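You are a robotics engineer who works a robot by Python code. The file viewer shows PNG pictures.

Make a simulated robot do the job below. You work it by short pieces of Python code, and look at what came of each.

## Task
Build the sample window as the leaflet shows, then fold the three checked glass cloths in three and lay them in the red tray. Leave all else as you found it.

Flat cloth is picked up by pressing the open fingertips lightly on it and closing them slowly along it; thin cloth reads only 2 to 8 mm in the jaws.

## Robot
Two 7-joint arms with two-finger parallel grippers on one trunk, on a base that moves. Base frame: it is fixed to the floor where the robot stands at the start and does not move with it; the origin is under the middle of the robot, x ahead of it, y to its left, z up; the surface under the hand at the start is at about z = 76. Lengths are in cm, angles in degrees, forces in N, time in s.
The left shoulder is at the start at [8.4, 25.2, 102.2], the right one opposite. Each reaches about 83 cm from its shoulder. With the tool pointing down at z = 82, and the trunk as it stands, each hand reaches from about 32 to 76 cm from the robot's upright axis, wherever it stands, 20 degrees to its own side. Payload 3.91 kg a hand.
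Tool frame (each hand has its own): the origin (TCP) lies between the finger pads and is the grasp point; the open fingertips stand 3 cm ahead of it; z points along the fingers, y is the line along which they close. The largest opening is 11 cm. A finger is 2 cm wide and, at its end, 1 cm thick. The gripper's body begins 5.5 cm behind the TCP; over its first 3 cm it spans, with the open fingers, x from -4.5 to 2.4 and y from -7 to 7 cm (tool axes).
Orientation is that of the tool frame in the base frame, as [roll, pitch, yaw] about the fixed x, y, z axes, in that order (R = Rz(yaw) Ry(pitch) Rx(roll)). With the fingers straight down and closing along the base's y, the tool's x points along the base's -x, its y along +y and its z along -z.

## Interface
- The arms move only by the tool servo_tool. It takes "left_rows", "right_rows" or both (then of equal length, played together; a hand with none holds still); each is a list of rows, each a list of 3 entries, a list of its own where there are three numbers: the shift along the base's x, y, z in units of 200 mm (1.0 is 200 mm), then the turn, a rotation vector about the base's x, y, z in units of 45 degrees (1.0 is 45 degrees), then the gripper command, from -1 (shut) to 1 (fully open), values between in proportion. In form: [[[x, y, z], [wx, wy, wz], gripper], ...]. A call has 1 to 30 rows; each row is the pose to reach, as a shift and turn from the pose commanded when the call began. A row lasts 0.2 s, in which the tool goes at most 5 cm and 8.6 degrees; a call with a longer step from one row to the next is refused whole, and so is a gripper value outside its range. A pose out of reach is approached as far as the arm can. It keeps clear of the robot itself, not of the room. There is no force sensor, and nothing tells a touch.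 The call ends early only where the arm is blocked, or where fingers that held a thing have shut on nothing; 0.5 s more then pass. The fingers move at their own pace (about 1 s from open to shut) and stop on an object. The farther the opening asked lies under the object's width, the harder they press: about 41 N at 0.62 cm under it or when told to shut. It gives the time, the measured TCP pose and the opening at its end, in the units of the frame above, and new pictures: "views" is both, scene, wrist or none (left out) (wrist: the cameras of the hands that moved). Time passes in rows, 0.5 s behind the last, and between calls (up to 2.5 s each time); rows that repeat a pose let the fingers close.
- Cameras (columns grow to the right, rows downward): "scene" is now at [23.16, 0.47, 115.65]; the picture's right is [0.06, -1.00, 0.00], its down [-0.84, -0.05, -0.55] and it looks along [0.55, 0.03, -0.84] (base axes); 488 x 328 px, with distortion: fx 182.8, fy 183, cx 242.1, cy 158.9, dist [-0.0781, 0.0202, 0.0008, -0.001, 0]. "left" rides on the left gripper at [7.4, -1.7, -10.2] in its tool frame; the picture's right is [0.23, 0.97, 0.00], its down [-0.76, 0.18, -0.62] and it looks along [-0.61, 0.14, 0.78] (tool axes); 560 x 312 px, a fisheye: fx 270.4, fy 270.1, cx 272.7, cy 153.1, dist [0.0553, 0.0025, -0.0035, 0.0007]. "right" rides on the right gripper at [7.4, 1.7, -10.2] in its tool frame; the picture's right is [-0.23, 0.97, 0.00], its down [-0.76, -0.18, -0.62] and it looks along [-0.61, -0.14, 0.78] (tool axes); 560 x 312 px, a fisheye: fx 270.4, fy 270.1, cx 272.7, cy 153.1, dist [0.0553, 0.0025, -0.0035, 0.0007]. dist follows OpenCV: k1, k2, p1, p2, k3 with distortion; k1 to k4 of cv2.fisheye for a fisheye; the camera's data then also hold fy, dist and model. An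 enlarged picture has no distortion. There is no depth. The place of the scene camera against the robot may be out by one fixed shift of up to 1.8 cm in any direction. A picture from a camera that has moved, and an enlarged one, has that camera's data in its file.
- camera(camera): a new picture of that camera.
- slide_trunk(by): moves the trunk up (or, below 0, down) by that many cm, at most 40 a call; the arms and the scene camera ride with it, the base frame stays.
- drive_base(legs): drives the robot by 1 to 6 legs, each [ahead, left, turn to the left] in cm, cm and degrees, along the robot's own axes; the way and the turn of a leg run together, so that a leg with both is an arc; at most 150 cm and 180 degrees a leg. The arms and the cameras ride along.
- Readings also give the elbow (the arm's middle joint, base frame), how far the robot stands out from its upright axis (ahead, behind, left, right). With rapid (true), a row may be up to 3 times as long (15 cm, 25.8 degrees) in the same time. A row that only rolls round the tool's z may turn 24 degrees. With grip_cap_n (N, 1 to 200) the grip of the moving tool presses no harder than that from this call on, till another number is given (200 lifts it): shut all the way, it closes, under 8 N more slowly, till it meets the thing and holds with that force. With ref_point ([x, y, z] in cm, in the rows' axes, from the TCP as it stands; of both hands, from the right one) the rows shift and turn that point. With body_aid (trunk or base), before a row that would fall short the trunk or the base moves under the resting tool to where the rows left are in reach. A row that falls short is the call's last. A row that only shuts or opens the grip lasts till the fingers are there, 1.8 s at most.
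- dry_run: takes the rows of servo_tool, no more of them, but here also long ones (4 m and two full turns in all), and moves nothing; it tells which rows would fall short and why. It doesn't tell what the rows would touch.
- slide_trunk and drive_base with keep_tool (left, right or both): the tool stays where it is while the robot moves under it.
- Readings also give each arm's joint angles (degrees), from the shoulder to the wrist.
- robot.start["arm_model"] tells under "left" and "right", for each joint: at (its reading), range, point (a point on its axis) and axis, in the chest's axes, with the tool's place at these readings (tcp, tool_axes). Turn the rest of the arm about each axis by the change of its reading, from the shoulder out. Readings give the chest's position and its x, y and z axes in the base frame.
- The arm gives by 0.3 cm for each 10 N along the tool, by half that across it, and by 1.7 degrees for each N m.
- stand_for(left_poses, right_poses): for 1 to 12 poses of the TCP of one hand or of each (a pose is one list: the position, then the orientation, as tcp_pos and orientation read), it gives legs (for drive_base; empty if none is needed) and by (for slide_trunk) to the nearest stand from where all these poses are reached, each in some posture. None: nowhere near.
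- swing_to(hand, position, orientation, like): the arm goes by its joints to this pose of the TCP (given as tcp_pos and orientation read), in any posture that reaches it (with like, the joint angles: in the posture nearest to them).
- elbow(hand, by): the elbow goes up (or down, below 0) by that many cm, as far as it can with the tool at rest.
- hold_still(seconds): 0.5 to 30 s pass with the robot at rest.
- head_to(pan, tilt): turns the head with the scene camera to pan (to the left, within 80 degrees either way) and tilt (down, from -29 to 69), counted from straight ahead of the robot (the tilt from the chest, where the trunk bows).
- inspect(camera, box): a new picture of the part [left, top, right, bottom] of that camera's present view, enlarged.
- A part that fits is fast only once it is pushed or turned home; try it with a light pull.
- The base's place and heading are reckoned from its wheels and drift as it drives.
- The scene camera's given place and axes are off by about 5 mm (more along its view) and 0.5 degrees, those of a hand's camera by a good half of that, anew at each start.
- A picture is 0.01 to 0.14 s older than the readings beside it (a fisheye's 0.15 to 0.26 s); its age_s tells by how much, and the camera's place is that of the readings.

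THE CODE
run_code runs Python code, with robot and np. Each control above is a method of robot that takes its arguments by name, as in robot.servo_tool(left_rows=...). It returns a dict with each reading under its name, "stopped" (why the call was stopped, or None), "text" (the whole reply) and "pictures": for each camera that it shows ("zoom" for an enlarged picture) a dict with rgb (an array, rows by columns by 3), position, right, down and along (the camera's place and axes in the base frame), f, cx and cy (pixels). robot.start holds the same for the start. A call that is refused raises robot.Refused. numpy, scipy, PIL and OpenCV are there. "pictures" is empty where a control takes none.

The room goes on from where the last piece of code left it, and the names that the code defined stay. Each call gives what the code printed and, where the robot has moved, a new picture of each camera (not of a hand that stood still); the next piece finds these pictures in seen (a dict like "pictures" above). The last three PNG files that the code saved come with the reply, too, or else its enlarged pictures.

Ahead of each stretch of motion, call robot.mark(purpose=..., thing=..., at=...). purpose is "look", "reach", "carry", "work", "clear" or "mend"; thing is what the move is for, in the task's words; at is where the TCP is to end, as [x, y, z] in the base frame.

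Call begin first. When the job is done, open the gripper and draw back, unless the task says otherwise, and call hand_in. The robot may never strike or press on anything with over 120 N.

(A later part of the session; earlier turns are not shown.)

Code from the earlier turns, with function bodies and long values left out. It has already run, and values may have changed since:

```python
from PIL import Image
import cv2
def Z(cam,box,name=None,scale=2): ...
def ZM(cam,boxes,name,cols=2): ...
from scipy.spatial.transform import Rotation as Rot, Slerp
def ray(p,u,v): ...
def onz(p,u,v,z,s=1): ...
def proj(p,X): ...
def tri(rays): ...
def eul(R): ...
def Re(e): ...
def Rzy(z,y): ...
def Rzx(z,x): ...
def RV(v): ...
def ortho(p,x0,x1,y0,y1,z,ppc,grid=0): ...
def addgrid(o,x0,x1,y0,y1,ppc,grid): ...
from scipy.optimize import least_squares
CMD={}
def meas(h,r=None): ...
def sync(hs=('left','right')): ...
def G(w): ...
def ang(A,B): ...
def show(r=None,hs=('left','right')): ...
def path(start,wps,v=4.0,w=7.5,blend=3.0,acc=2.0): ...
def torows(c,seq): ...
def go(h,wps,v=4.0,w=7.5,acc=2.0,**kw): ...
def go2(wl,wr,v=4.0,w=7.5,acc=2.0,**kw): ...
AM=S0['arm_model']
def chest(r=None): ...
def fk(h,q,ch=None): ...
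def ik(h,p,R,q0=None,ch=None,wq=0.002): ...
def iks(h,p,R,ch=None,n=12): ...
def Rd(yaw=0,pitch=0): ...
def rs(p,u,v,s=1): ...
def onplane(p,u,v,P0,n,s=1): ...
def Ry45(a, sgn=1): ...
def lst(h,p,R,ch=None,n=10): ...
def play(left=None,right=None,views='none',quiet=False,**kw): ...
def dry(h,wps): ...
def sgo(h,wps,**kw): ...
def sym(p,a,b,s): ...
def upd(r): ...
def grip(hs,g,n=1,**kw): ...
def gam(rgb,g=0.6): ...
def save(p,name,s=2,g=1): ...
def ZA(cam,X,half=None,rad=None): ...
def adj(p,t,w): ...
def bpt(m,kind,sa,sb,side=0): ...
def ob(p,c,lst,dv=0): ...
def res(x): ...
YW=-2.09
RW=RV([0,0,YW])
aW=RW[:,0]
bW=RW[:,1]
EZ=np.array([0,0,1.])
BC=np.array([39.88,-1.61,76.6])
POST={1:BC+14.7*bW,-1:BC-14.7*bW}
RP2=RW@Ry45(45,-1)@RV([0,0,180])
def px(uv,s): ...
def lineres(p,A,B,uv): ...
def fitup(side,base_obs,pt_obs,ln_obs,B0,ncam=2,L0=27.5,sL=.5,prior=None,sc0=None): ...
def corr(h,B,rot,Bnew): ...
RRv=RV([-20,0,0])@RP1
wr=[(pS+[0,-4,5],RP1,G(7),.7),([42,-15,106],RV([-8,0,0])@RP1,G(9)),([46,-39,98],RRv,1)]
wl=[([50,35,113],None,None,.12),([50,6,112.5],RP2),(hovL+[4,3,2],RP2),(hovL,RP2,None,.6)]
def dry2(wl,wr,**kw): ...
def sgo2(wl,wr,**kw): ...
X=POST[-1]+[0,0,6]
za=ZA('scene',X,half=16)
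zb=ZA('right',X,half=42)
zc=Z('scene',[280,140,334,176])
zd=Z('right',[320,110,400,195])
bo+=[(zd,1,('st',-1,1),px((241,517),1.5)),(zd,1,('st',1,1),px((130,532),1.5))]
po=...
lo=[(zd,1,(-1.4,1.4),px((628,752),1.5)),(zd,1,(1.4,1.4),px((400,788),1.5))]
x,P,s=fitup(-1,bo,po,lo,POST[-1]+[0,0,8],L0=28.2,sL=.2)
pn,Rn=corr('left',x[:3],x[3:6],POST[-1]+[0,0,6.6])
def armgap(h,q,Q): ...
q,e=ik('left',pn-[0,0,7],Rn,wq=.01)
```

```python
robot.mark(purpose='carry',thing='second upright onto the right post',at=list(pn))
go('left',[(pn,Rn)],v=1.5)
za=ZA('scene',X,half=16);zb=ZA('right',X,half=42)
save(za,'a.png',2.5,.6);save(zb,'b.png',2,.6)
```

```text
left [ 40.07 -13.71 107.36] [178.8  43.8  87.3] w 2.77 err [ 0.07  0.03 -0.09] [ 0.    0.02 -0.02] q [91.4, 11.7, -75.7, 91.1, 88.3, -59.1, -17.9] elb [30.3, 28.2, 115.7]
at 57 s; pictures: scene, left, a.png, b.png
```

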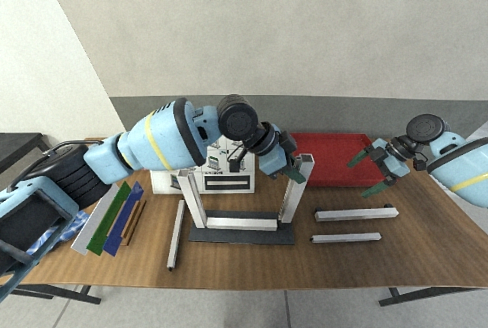

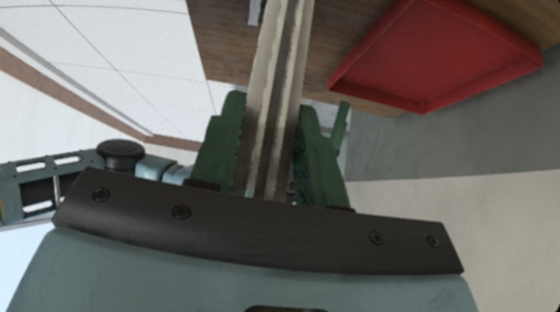

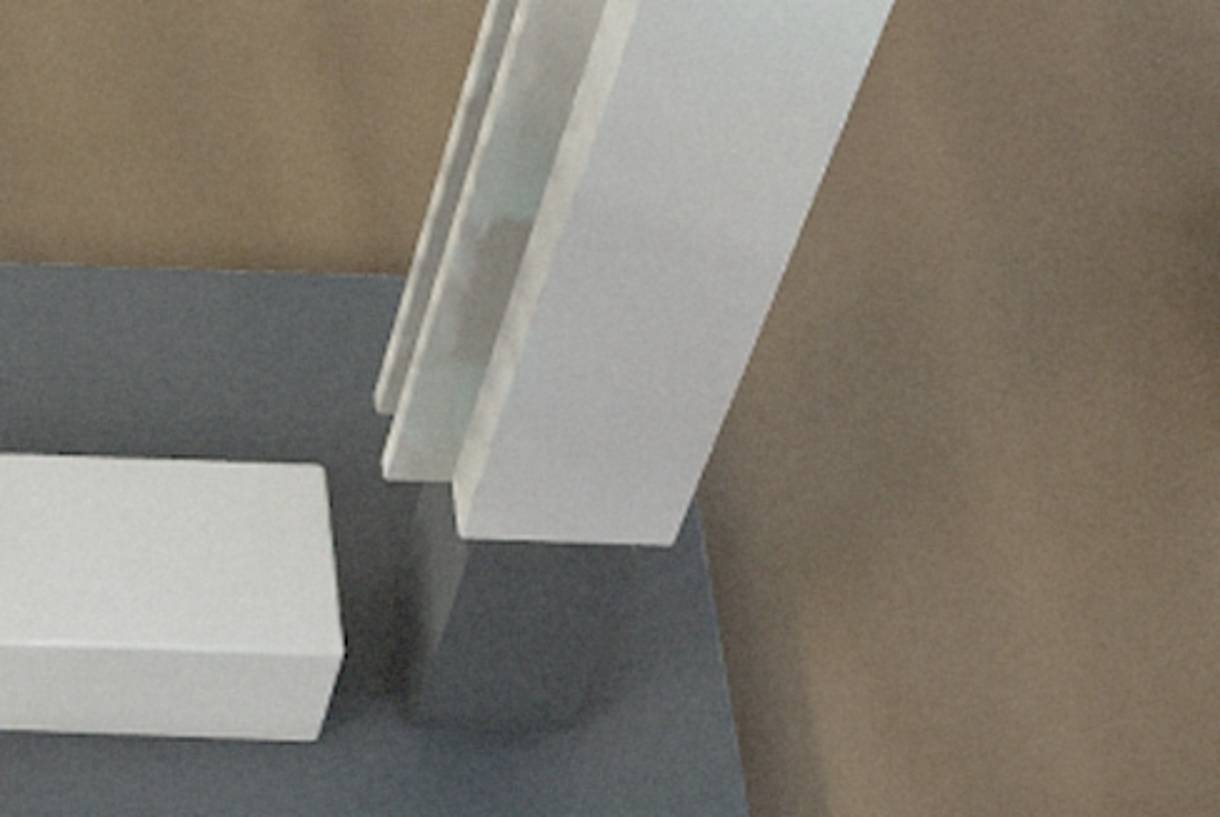

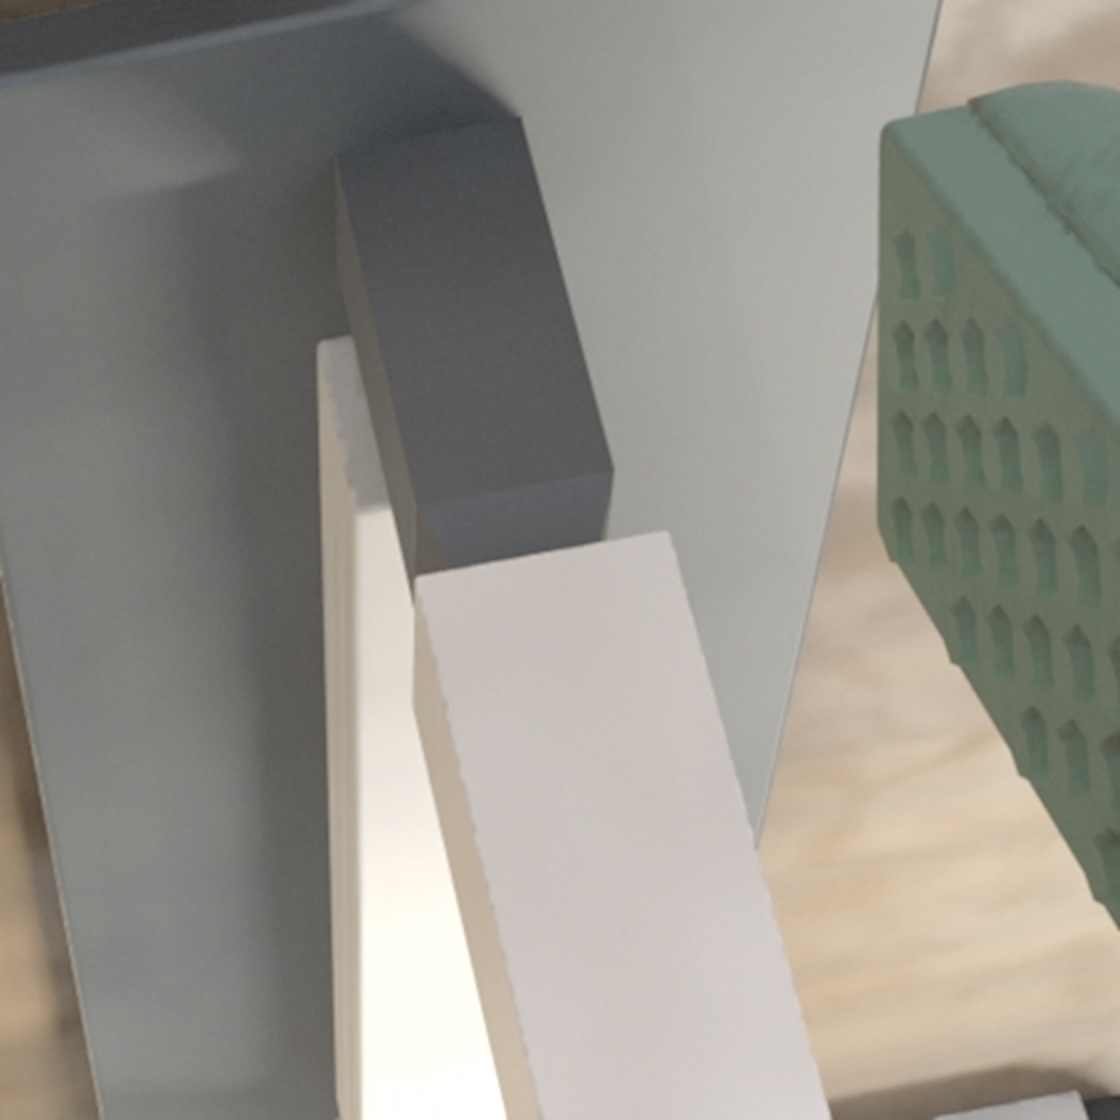

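```python
po=[(za,0,(-1.4,-1.4,0),px((461,539),2.5)),(za,0,(-1.4,1.4,0),px((675,546),2.5)),(zb,1,(1.4,1.4,0),px((416,577),2)),(zb,1,(-1.4,1.4,0),px((668,531),2))]
lo=[(zb,1,(-1.4,1.4),px((830,1119),2)),(za,0,(-1.4,1.4),px((894,0),2.5)),(zb,1,(1.4,1.4),px((544,1119),2))]
x,P,s=fitup(-1,bo,po,lo,POST[-1]+[0,0,6.6],L0=28.2,sL=.05)
d=x[:3]-POST[-1];assert np.abs(d[:2]).max()<0.3
pI=CMD['left'][0]-[d[0],d[1],0]
robot.mark(purpose='work',thing='second upright down the right post',at=list(pI-[0,0,d[2]]))
go('left',[(pI+[0,0,-.1],None,None,.3),(pI+[0,0,-1.5],None,None,.6),(pI+[0,0,-d[2]+.5],None),(pI+[0,0,-d[2]-.9],None,None,.6)],v=1.1)
za=ZA('scene',X-[0,0,3],half=16);zb=ZA('right',X-[0,0,3],half=42)
save(za,'a.png',2,.6);save(zb,'b.png',1.5,.6)
```

```text
bottom rel post (a,b,z) [-0.06 -0.    6.51] rot [-0.08 -0.08  0.02] L 28.2 sd [0.02 0.03 0.02 0.27 0.23 0.64 0.05]
cams [np.float64(0.38), np.float64(-0.99), np.float64(0.24), np.float64(0.13), np.float64(-0.17), np.float64(0.08), np.float64(-0.09), np.float64(-0.45), np.float64(-0.05), np.float64(0.44), np.float64(0.14), np.float64(-0.14)] max res 2.3
left [ 40.06 -13.72 101.08] [178.6  44.1  87.1] w 2.77 err [-0.    0.02  1.04] [-0.3  -0.11 -0.08] q [85.6, 11.9, -79.1, 89.0, 85.2, -54.1, -22.0] elb [29.41, 28.2, 112.4]
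at 59 s; pictures: scene, left, a.png, b.png
```

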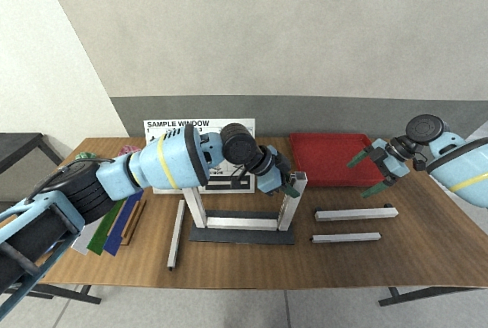

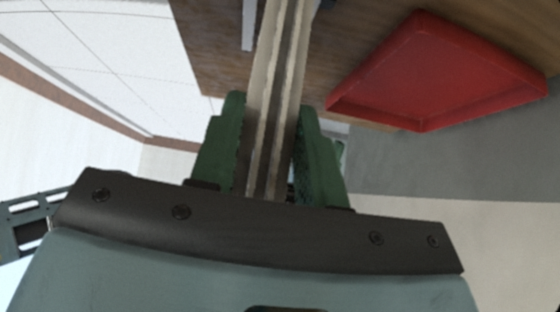

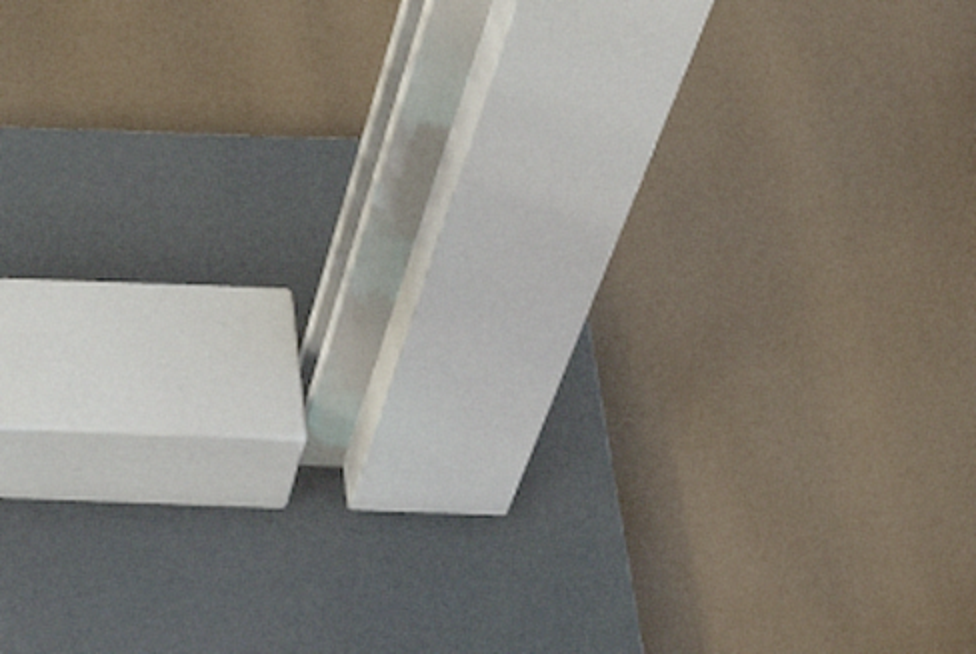

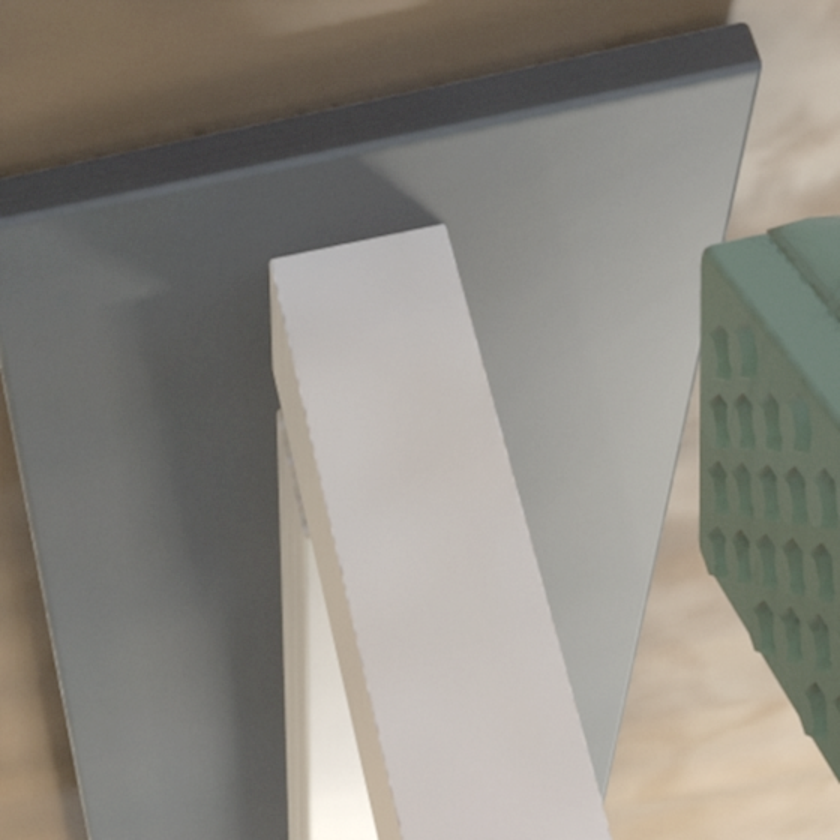

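```python
pS=meas('left')[0].copy();pS[:2]=CMD['left'][0][:2]
robot.mark(purpose='work',thing='light pull on the second upright',at=list(pS+[0,0,.4]))
go('left',[(pS+[0,0,0.45],None)],v=0.8)
zb=ZA('right',X-[0,0,3],half=42);save(zb,'b.png',1.5,.6)
go('left',[(pS+[0,0,-0.4],None)],v=0.8,quiet=True)
robot.mark(purpose='clear',thing='second upright',at=list(pS))
grip(['left'],G(6))
```

```text
left [ 40.09 -13.77 101.47] [178.7  43.8  87.2] w 2.77 err [ 0.03 -0.03 -0.06] [ 0.   -0.05 -0.05] q [86.1, 11.8, -78.8, 89.4, 85.1, -54.7, -21.3] elb [29.51, 28.22, 112.6]
left [ 40.12 -13.72 100.61] [178.7  44.   87.1] w 5.97 err [ 0.06  0.02 -0.07] [-0.2  -0.04 -0.15] q [85.2, 11.9, -79.1, 89.1, 84.7, -54.0, -22.0] elb [29.31, 28.22, 112.09]
at 62 s; pictures: scene, left, b.png
```

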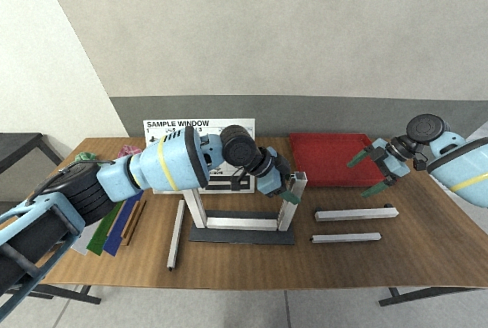

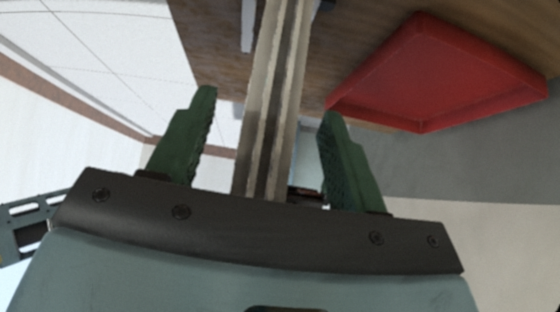

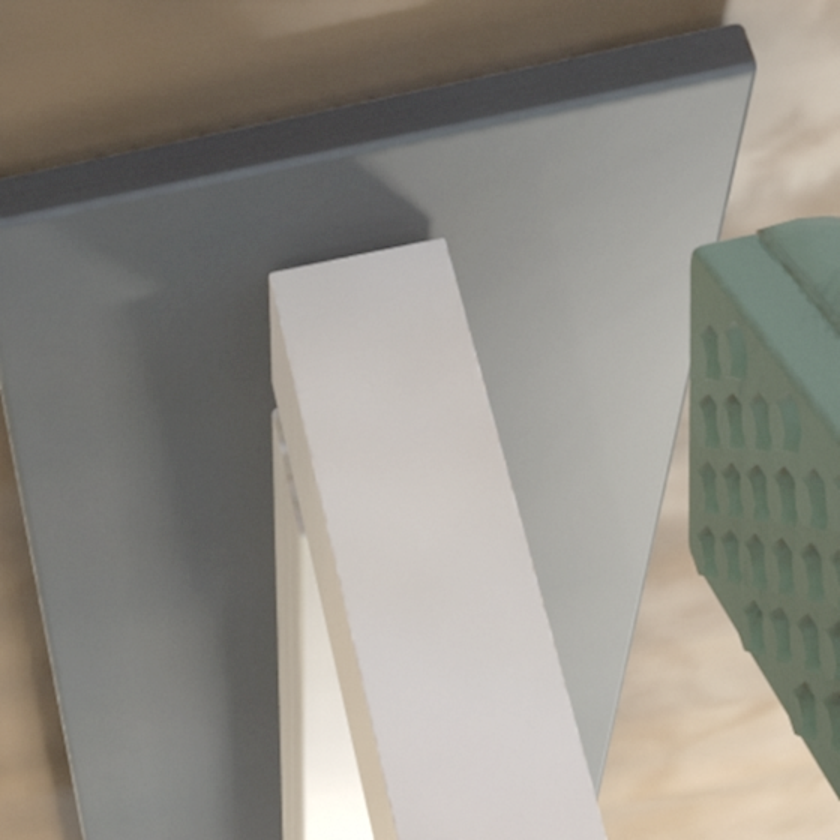

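```python
robot.mark(purpose='reach',thing='white pane in the rack',at=[40,51,97])
wl=[(pS+[0,4,6],None,G(7),.7),([40,0,114],RV([20,0,0])@RP2,G(6)),([40,28,113],Rd(-45),G(5)),([42,50,97],Rd(0),G(4))]
sgo('left',wl)
zl=Z('left',[150,0,400,190],'a.png',2)
zs=Z('scene',[60,172,160,262],'b.png',2.5)
```

```text
left [41.97 50.06 96.93] [ 180.     0.3 -179.9] w 4.1 err [-0.03  0.06 -0.07] [ 0.  -0.3  0.1] q [94.4, 70.4, -87.7, 84.4, 87.2, -81.7, 14.3] elb [11.73, 54.59, 120.29]
at 67 s; pictures: scene, left, a.png, b.png
```

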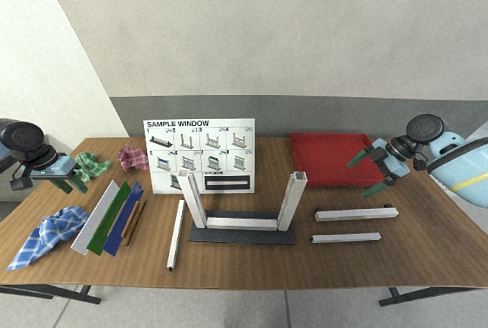

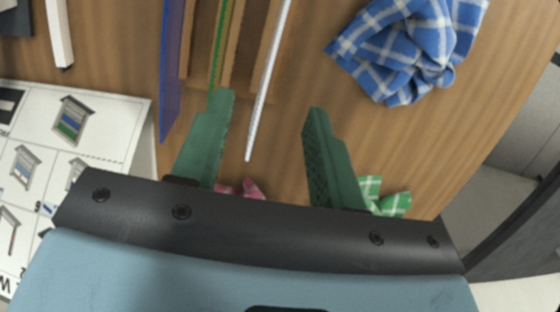

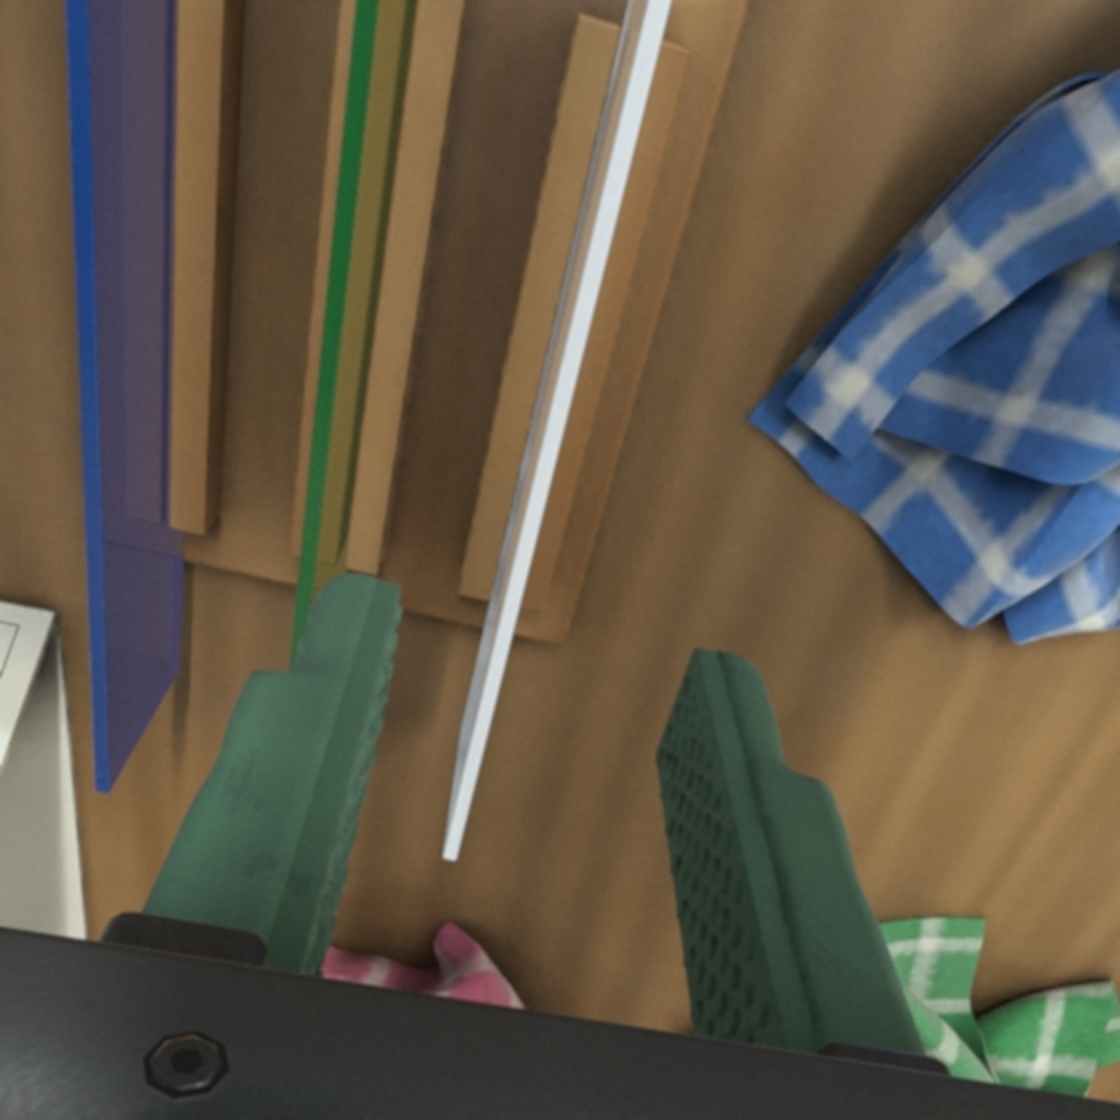

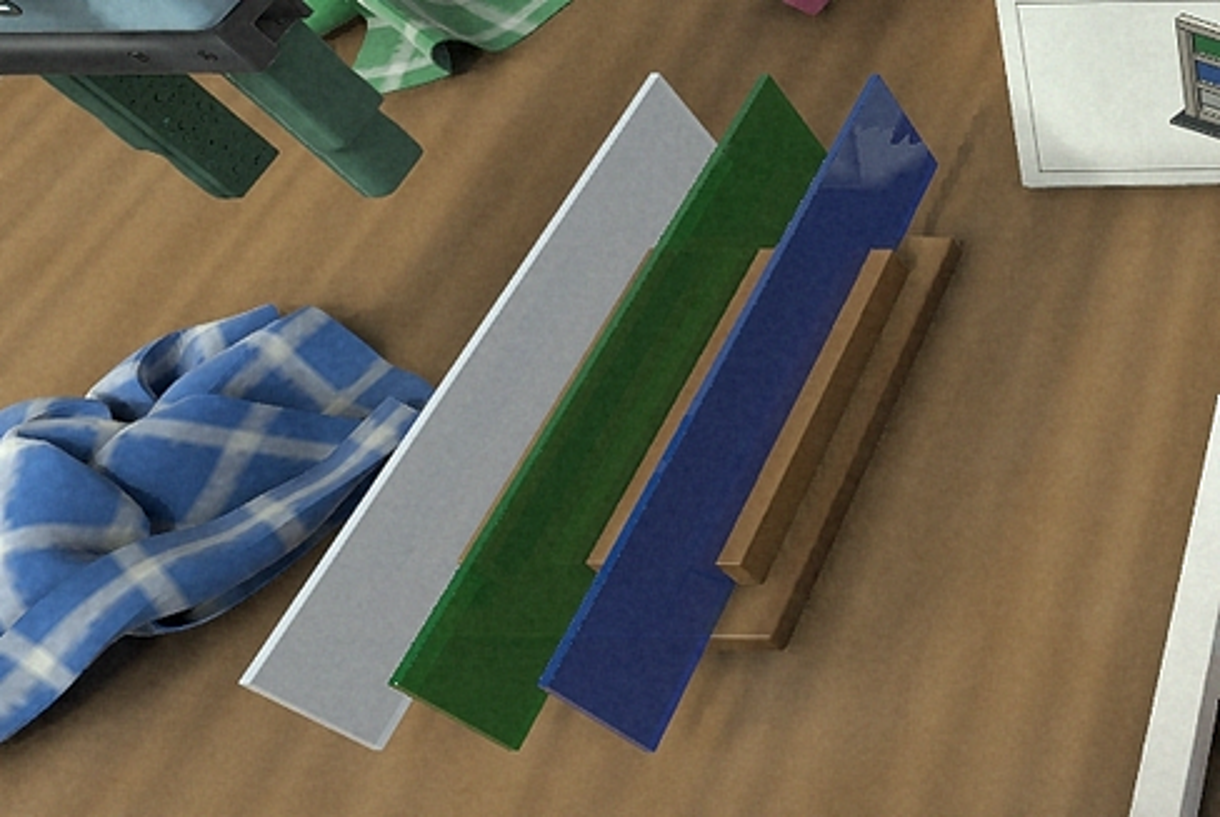

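```python
def SC(p): return adj(p,np.array([0.38,-0.97,0.26]),[0.08,-0.18,0.12])
zs_=SC(zs)
W1,e=tri([rs(zs_,655,73,2.5),rs(zl,450,860,2)]);print('white far top',W1,e)
B1,e=tri([rs(zs_,873,74,2.5),rs(zl,103,792,2)]);print('blue far top',B1,e)
B2,e=tri([rs(zs_,938,163,2.5),rs(zl,179,672,2)]);print('blue far bottom',B2,e)
zt=(W1[2]+B1[2])/2
for n,a,b in [('white',(655,73),(243,684)),('green',(764,74),(393,686)),('blue',(873,74),(543,686))]:
    A=onz(zs_,*a,zt,2.5);B=onz(zs_,*b,zt,2.5);print(n,A,B,np.linalg.norm(A-B))
for n,a,b in [('white',(450,860),(652,0)),('green',(298,640),(368,0)),('blue',(103,792),(77,0))]:
    print(n,onz(zl,*a,zt,2),onz(zl,*b,zt,2))
print('near bottom',onplane(zs_,656,752,B1,[0,1,0],2.5), 'thick',onz(zl,634,0,zt,2)-onz(zl,670,0,zt,2))
```

```text
white far top [54.41 50.07 84.24] [0.05, 0.05]
blue far top [54.43 40.16 84.05] [0.12, 0.12]
blue far bottom [54.82 40.22 76.62] [0.06, 0.06]
white [54.55 50.19 84.15] [28.34 50.42 84.15] 26.211234287422492
green [54.5  45.16 84.15] [28.28 45.29 84.15] 26.21219184788879
blue [54.5  40.15 84.15] [28.29 40.22 84.15] 26.208506017936624
white [54.43 50.07 84.15] [34.18 50.12 84.15]
green [48.16 45.13 84.15] [35.32 45.31 84.15]
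blue [54.2  40.22 84.15] [36.48 40.38 84.15]
near bottom [28.35 40.16 76.91] thick [ 0.14 -0.61  0.  ]
at 67 s; pictures: none, as the robot has not moved
```

```python
PW=np.array([42.8,50.1,83.6]);RWp=Rd(-0.2)
robot.mark(purpose='reach',thing='white pane',at=list(PW))
sgo('left',[(PW+[0,0,6],RWp,G(2.6)),(PW,RWp,G(2.6),.7)],v=3)
grip(['left'],-1)
pg,Rg=meas('left');PANE={'c':Rg.T@(np.array([41.4,pg[1],84.1-7.2])-pg)}
zl=Z('left',[190,60,340,200],'a.png',1.5)
q,e=ik('left',np.array([39.8,-3,86.2]),Rd(YW-90),wq=.005);print(q,e,fk('left',q)[2][3],armgap('left',q,POST[1]+[-1.4,-1.4,28.2]))
```

```text
left [42.84 50.1  83.56] [179.8  -0.1 179.9] w 2.58 err [ 0.04  0.   -0.04] [0.2 0.1 0.1] q [82.6, 61.7, -92.5, 71.2, 86.6, -65.6, 10.5] elb [14.9, 52.11, 115.49]
left [42.83 50.14 83.55] [179.7  -0.1 179.8] w 0.38 err [ 0.03  0.04 -0.05] [ 0.3  0.1 -0. ] q [82.6, 61.7, -92.5, 71.2, 86.5, -65.6, 10.4] elb [14.91, 52.21, 115.5]
[  89.96    6.49 -100.43   79.98   76.86  -75.76  -15.53] 0.004588539029980151 [ 30.07  25.13 113.41] 5.8
at 70 s; pictures: scene, left, a.png
```

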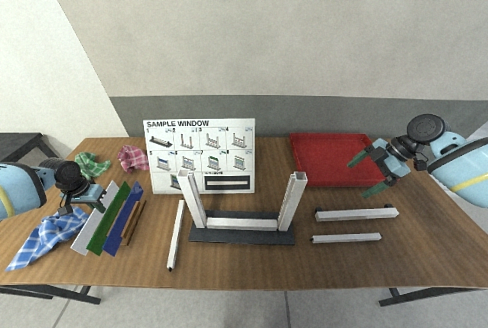

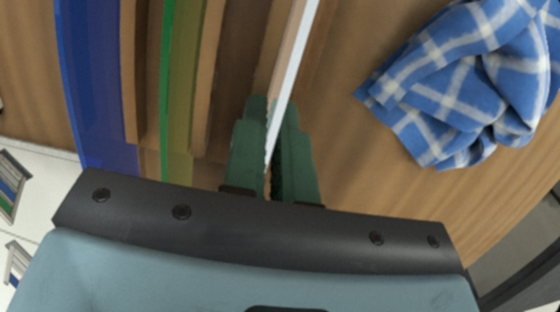

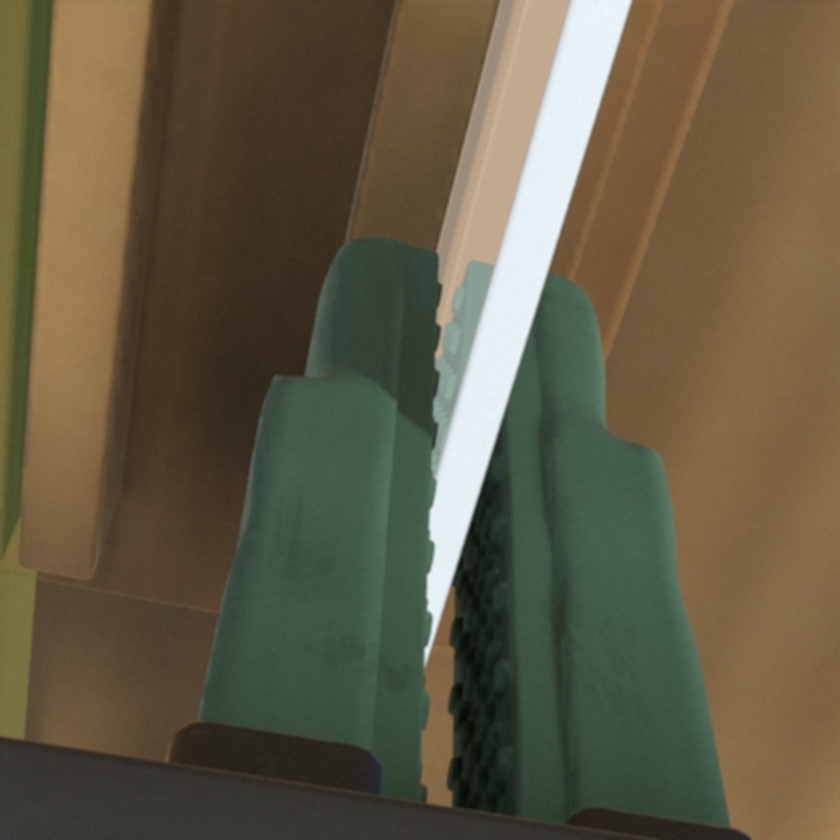

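```python
def ikel(h,p,R,ez,q0,ch=None):
    lo,hi=np.array(AM[h]['range']).T
    def f(q):
        a,B,pts=fk(h,q,ch);return np.r_[a-p,np.degrees(Rot.from_matrix(B@R.T).as_rotvec())*.3,(pts[3][2]-ez)*.1]
    s=least_squares(f,np.clip(q0,lo+.1,hi-.1),bounds=(lo,hi));return s.x,np.linalg.norm(s.fun[:6])
def upgap(h,q,side,ch=None):
    pts=fk(h,q,ch)[2];A=np.linspace(pts[3],pts[5],25)
    Q=np.array([POST[side]+a*aW-side*o*bW+z*EZ for z in np.linspace(10,28.2,12) for a,o in [(-1.4,1.4),(-.6,2.35),(-1.4,-1.4)]])
    return np.linalg.norm(A[:,None]-Q[None],axis=2).min().round(1)
cc,CC=chest()
for dx,dy in [(0,0),(0,-10),(-7,0),(-7,-10),(0,-20)]:
    ch=(cc+[dx,dy,0],CC);print(dx,dy)
    q=np.array([90,6,-100,80,77,-76,-15.])
    for ez in (100,105,110,115,120,125,129):
        qq,e=ikel('left',np.array([39.8,-3,86.2]),Rd(YW-90),ez,q,ch)
        print('   ',ez,round(e,2),qq.round(),fk('left',qq,ch)[2][3].round(),upgap('left',qq,1,ch))
```

```text
0 0
    100 0.0 [  59.    0.  -57.   80.   38. -104.  -34.] [ 22.  22. 100.] 7.7
    105 0.0 [ 72.   6. -75.  80.  56. -94. -23.] [ 26.  25. 105.] 5.7
    110 0.0 [ 83.   7. -91.  80.  69. -83. -18.] [ 29.  25. 110.] 5.2
    115 0.0 [  93.    6. -105.   80.   81.  -72.  -15.] [ 30.  25. 115.] 6.3
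    120 0.0 [ 103.    2. -119.   80.   93.  -61.  -14.] [ 31.  23. 120.] 7.9
    125 0.0 [ 113.   -6. -134.   80.  110.  -48.  -17.] [ 31.  19. 125.] 9.9
    129 0.01 [ 120.  -14. -147.   80.  129.  -38.  -26.] [ 29.  15. 128.] 11.5
0 -10
    100 0.0 [  58.   16.  -57.   93.   45. -104.  -35.] [ 22.  21. 100.] 8.2
    105 0.0 [ 70.  22. -73.  93.  58. -93. -27.] [ 25.  24. 105.] 6.5
    110 0.0 [ 81.  23. -89.  93.  68. -83. -22.] [ 27.  25. 110.] 6.0
    115 0.0 [  92.   22. -103.   93.   77.  -73.  -18.] [ 29.  24. 115.] 6.7
    120 0.0 [ 103.   19. -118.   93.   86.  -62.  -16.] [ 30.  22. 120.] 8.1
    125 0.0 [ 113.   12. -132.   93.   97.  -49.  -17.] [ 31.  19. 125.] 9.9
    129 0.0 [ 120.    3. -145.   93.  112.  -37.  -21.] [ 31.  14. 129.] 11.5
-7 0
    100 0.01 [  55.  -20.  -22.   59.    0. -104.  -63.] [ 13.  12. 101.] 12.0
    105 0.0 [ 70.  -3. -61.  59.  45. -94. -41.] [ 19.  20. 105.] 9.2
    110 0.0 [ 82.   0. -84.  59.  67. -83. -33.] [ 22.  22. 110.] 8.4
    115 0.0 [  93.   -0. -104.   59.   87.  -72.  -30.] [ 23.  21. 115.] 8.7
    120 0.0 [ 103.   -5. -125.   59.  108.  -59.  -32.] [ 24.  19. 120.] 9.9
    125 0.01 [ 112.  -14. -147.   59.  136.  -48.  -41.] [ 23.  15. 124.] 11.4
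    129 0.07 [ 112.  -14. -147.   60.  136.  -48.  -41.] [ 23.  15. 124.] 11.5
-7 -10
    100 0.0 [  59.    5.  -42.   74.   32. -104.  -52.] [ 16.  15. 100.] 11.0
    105 0.0 [ 71.  14. -65.  74.  54. -94. -40.] [ 19.  20. 105.] 9.3
    110 0.0 [ 82.  17. -84.  74.  69. -83. -35.] [ 21.  21. 110.] 8.6
    115 0.0 [  93.   16. -102.   74.   82.  -72.  -32.] [ 23.  21. 115.] 8.8
    120 0.0 [ 103.   13. -120.   74.   97.  -61.  -32.] [ 24.  19. 120.] 9.8
    125 0.0 [ 113.    4. -139.   74.  117.  -47.  -37.] [ 24.  15. 125.] 11.4
    129 0.03 [ 116.    0. -147.   74.  127.  -42.  -41.] [ 24.  13. 127.] 12.0
0 -20
    100 0.0 [  53.   29.  -49.  100.   47. -104.  -43.] [ 18.  18. 100.] 9.8
    105 0.0 [ 65.  35. -66. 100.  58. -93. -36.] [ 21.  21. 105.] 8.5
    110 0.0 [ 78.  38. -83. 100.  67. -83. -30.] [ 23.  22. 110.] 7.8
    115 0.0 [  90.   38. -101.  100.   75.  -73.  -27.] [ 25.  22. 115.] 8.0
    120 0.0 [ 103.   34. -118.  100.   82.  -62.  -24.] [ 27.  21. 120.] 8.9
    125 0.0 [ 113.   28. -134.  100.   91.  -50.  -23.] [ 28.  18. 125.] 10.4
    129 0.0 [ 121.   19. -147.  100.  102.  -38.  -25.] [ 29.  14. 129.] 11.8
at 70 s; pictures: none, as the robot has not moved
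```

```python
TOPZ=76.6+28.2
RI=Rd(YW-90)
def hover(h,R,gap,local): return BC+[0,0,28.2+gap]-R@local
hv=hover('left',RI,1.2,PANE['c']);print(hv)
wl=[(PW+[0,0,4],None,None,.5),(PW+[0,0,12],None),([41,38,113],Rd(-50)),([40,18,116],RI),(hv+[0,4,2],RI),(hv,RI,None,.6)]
wr=[([40.2,-31,114],RRv,1)]
robot.mark(purpose='carry',thing='white pane over the grooves',at=list(hv))
sgo2(wl,wr)
def views3(name='abc'):
    XL=POST[1]+[0,0,28.6]-1.2*bW;XR=POST[-1]+[0,0,28.6]+1.2*bW
    a=ZA('scene',XL,half=17);b=ZA('scene',XR,half=17);c=ZA('right',XR,half=32);d=ZA('right',XL,half=30)
    return a,b,c,d
def save4(vs,name,g=.8,s=1.5):
    ims=[cv2.resize(gam(v['rgb'],g),None,fx=s,fy=s,interpolation=cv2.INTER_CUBIC) for v in vs]
    W=max(i.shape[1] for i in ims);ims=[np.pad(i,((0,0),(0,W-i.shape[1]),(0,0))) for i in ims]
    Image.fromarray(np.vstack([np.hstack(ims[:2]),np.hstack(ims[2:])]) if len(ims)==4 else np.hstack(ims)).save(name)
V=views3();save4(V[:2],'a.png',1,1.5);save4(V[2:],'b.png',1,1.5)
```

```text
[ 39.87  -3.03 112.65]
left [ 39.9   -3.03 112.6 ] [179.9  -0.1  88.3] w 0.34 err [ 0.03 -0.   -0.05] [ 0.1  -0.1   0.39] q [111.6, 8.4, -83.3, 86.2, 96.0, -98.1, -13.1] elb [31.0, 26.2, 127.0]
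right [ 40.23 -31.   113.99] [-179.3   25.   -91.7] w 10.75 err [ 0.03  0.   -0.01] [-0.01  0.08 -0.03] q [77.7, 56.0, -37.6, 102.9, 99.7, -103.5, -43.4] elb [16.8, -52.7, 115.7]
at 75 s; pictures: scene, right, left, a.png, b.png
```

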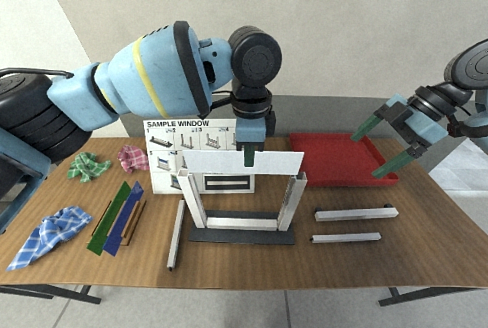

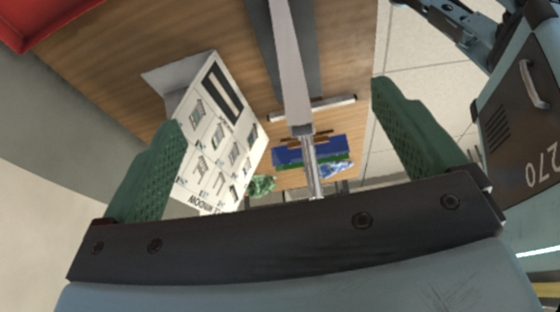

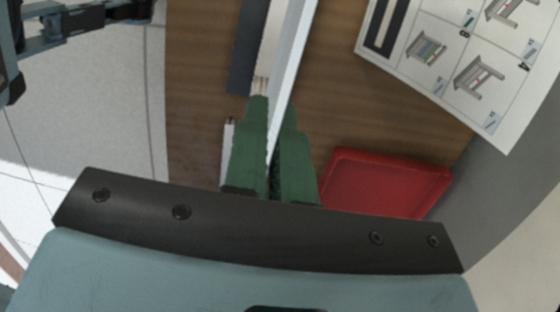

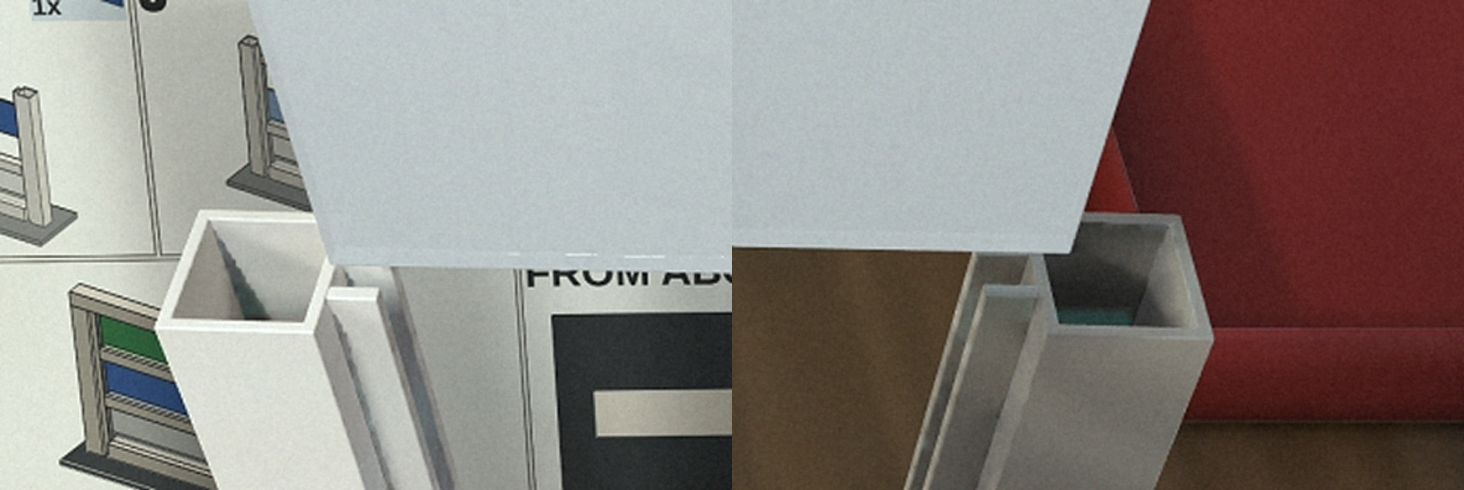

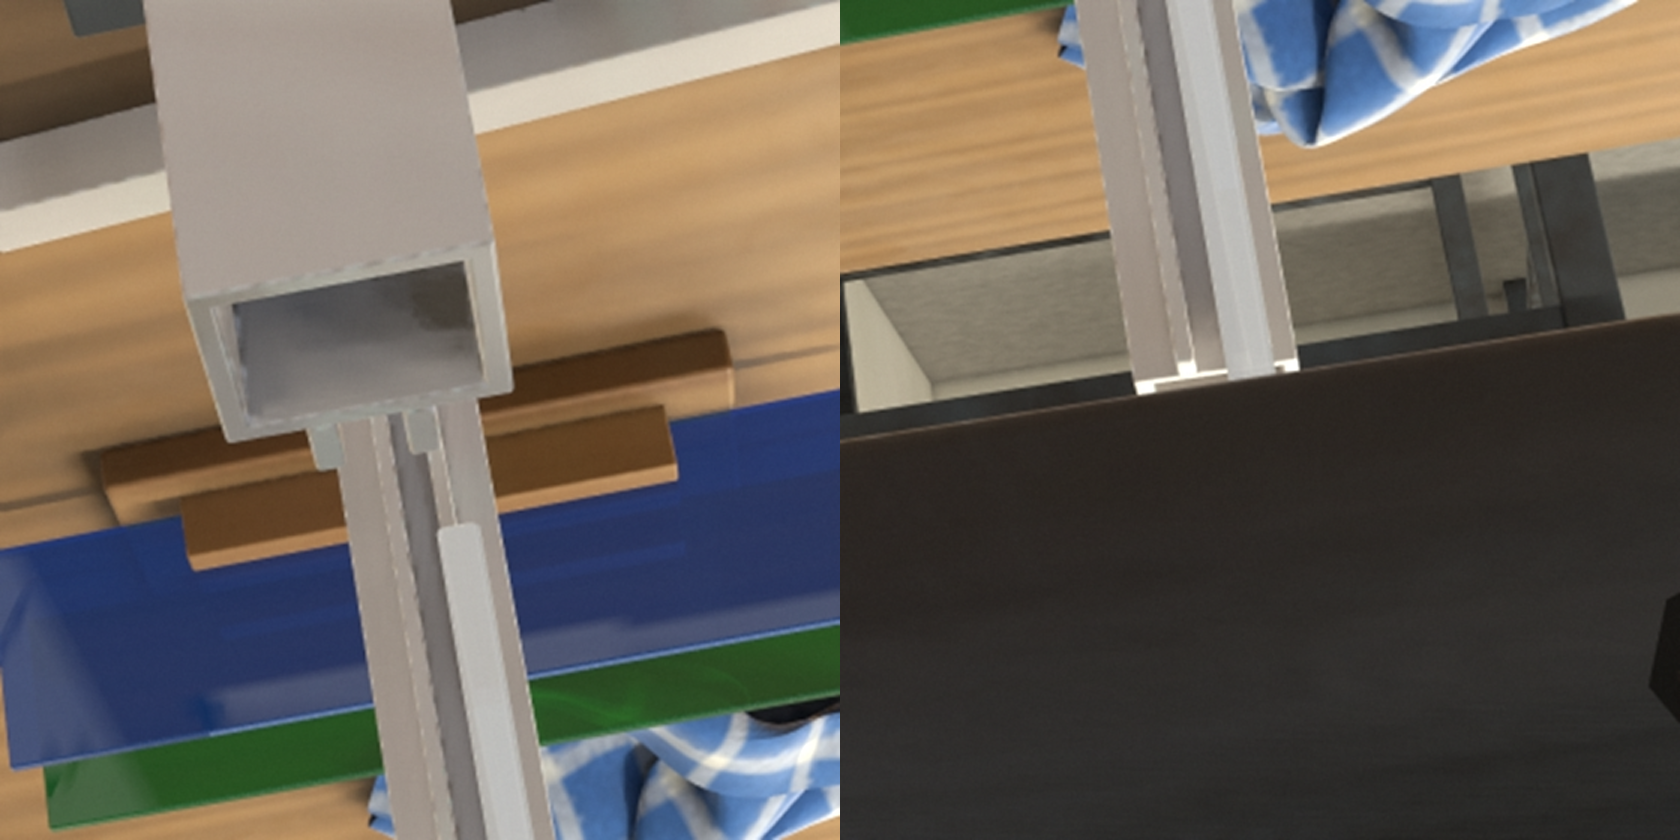

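```python
def fittop(obs,lns,init,half,tilt_sd=.3,yaw_sd=.5,zprior=None,half_sd=.1,verbose=True,cams=2):
    """x: left top (a,b,yaw), right top (a,b,yaw), part centre (a,b,z above tops), part rot (about a,b,z), half length.
    keys: ('U',side,a,o[,dz]) point on an upright top; ('P',side,a,db,z): part point at end side, db past the half length"""
    def P(x,k):
        if k[0]=='U':
            t=x[0:3] if k[1]==1 else x[3:6]
            return POST[k[1]]+RW@(np.array([t[0],t[1],28.2+(k[4] if len(k)>4 else 0)])+RV([0,0,t[2]])@np.array([k[2],k[1]*k[3],0]))
        return BC+RW@(x[6:9]+[0,0,28.2]+RV(x[9:12])@np.array([k[2],k[1]*(x[12]+k[3]),k[4]]))
    def f(x):
        c=x[13:].reshape(cams,6);o=[]
        for p,k,key,uv in obs: o+=list(proj(adj(p,c[k,:3],c[k,3:]),P(x,key))[0]-uv)
        for p,k,k1,k2,uv in lns: o.append(lineres(adj(p,c[k,:3],c[k,3:]),P(x,k1),P(x,k2),uv))
        o+=list((c[0,:3]-[.38,-.97,.26])/.15)+list((c[0,3:]-[.08,-.18,.12])/.15)+list(c[1:,:3].ravel()/.35)+list(c[1:,3:].ravel()/.3)
        o+=list(x[[0,1,3,4]]/.15)+list(x[[2,5]]/2)+[x[9]/tilt_sd,x[10]/.6,x[11]/yaw_sd,(x[12]-half)/half_sd]
        if zprior: o.append((x[8]-zprior[0])/zprior[1])
        return np.array(o)
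    s=least_squares(f,np.r_[np.zeros(6),init,0,0,0,half,.38,-.97,.26,.08,-.18,.12,np.zeros(6*(cams-1))]);x=s.x
    Lt=P(x,('U',1,0,0));Rt=P(x,('U',-1,0,0));mid=(Lt+Rt)/2;yw=np.degrees(np.arctan2(-(Lt-Rt)[0],(Lt-Rt)[1]))
    Ce=BC+RW@(x[6:9]+[0,0,28.2]);d=Ce-mid;rot=RW@np.array([x[9],x[10],0])+[0,0,x[11]+YW-yw]
    print('tops',x[:3],x[3:6],'span',np.linalg.norm(Lt-Rt).round(2),'| part off',d,'rot',rot,'half',x[12].round(2))
    print('ends off: left',P(x,('P',1,0,0,0))-P(x,('U',1,0,-1.4)),'right',P(x,('P',-1,0,0,0))-P(x,('U',-1,0,-1.4)))
    print('res',s.fun[:2*len(obs)+len(lns)].round(1),'cams',x[13:])
    return Ce,mid,rot
def O(p,k,lst,s=1.5,du=0): return [(p,k,key,px((uv[0]-du,uv[1]),s)) for key,uv in lst]
def LN(p,k,lst,s=1.5,du=0): return [(p,k,k1,k2,px((uv[0]-du,uv[1]),s)) for k1,k2,uv in lst]
obs=O(V[0],0,[(('U',1,-1.4,1.4),(157,331)),(('U',1,-1.4,-1.4),(315,335)),(('U',1,1.4,1.4),(200,210)),(('U',1,-.6,-2.37),(378,299)),(('U',1,-.35,-2.37),(380,287)),(('P',1,-.2,0,0),(331,264))])
obs+=O(V[1],0,[(('U',-1,-1.4,1.4),(1214,341)),(('U',-1,-1.4,-1.4),(1047,334)),(('U',-1,1.4,1.4),(1179,215)),(('U',-1,-.6,-2.37),(985,297)),(('U',-1,-.35,-2.37),(983,284)),(('P',-1,-.2,0,0),(1073,252))],du=732)
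obs+=O(V[2],1,[(('U',-1,1.4,1.4),(188,300)),(('U',-1,-1.4,1.4),(492,240)),(('U',-1,-1.4,-1.4),(513,390)),(('U',-1,1.4,-1.4),(229,443)),(('U',-1,.6,-2.37),(317,470)),(('U',-1,-.35,-2.37),(413,453)),(('U',-1,-.6,-2.37),(438,449)),(('P',-1,.2,0,0),(438,529)),(('P',-1,-.2,0,0),(479,522))])
obs+=O(V[3],1,[(('U',1,1.4,-1.4),(1134,380)),(('U',1,-1.4,-1.4),(1297,359))],du=840)
lns=LN(V[0],0,[(('P',1,-.2,0,0),('P',1,-.2,0,7),(250,0))])+LN(V[1],0,[(('P',-1,-.2,0,0),('P',-1,-.2,0,7),(1150,0))],du=732)+LN(V[2],1,[(('P',-1,-.2,0,0),('P',-1,-.2,0,7),(535,839))])+LN(V[3],1,[(('P',-1,-.2,0,0),('P',-1,-.2,0,7),(1273,373))],du=840)
Ce,mid,rot=fittop(obs,lns,[-.6,0,1.2],13.05)
```

```text
tops [0.05 0.08 0.43] [ 0.05 -0.02 -0.17] span 29.5 | part off [-0.72 -0.32  1.42] rot [-0.18  0.73  0.21] half 13.18
ends off: left [-0.79 -0.49  1.37] right [-0.67 -0.16  1.47]
res [-1.  -0.9 -0.8 -1.2 -0.3  0.8  0.7  0.3  1.5  1.1  0.7 -0.2 -0.2 -1.3
  0.7 -0.1  0.7 -0.  -0.9 -0.8 -1.   0.4 -0.8  1.6 -0.5 -1.3  0.4  0.1
 -1.4 -0.4  0.4 -1.5  2.2  0.7  0.   0.8 -0.3  0.6 -0.1  0.4  0.3  0.4
  0.9  1.3 -0.9 -1.  -0.5  1.2  1.5 -0.6] cams [ 0.32 -0.97  0.08  0.16 -0.12  0.11 -0.22 -0.26 -0.31  0.61  0.41  0.03]
at 75 s; pictures: none, as the robot has not moved
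```

```python
pn,Rn=corr('left',Ce,rot,mid+[0,0,.45]);print(pn-CMD['left'][0])
robot.mark(purpose='carry',thing='white pane into the grooves',at=list(pn))
go('left',[(pn,Rn)],v=1.2)
V=views3();save4(V[:2],'a.png',1,1.5);save4(V[2:],'b.png',1,1.5)
```

```text
[ 0.64  0.3  -0.97]
left [ 40.51  -2.71 111.62] [179.5  -0.1  87.8] w 0.34 err [ 0.01  0.02 -0.07] [-0.1   0.22  0.1 ] q [110.7, 8.8, -84.0, 86.1, 94.7, -97.2, -14.3] elb [31.0, 26.41, 126.51]
at 76 s; pictures: scene, left, a.png, b.png
```

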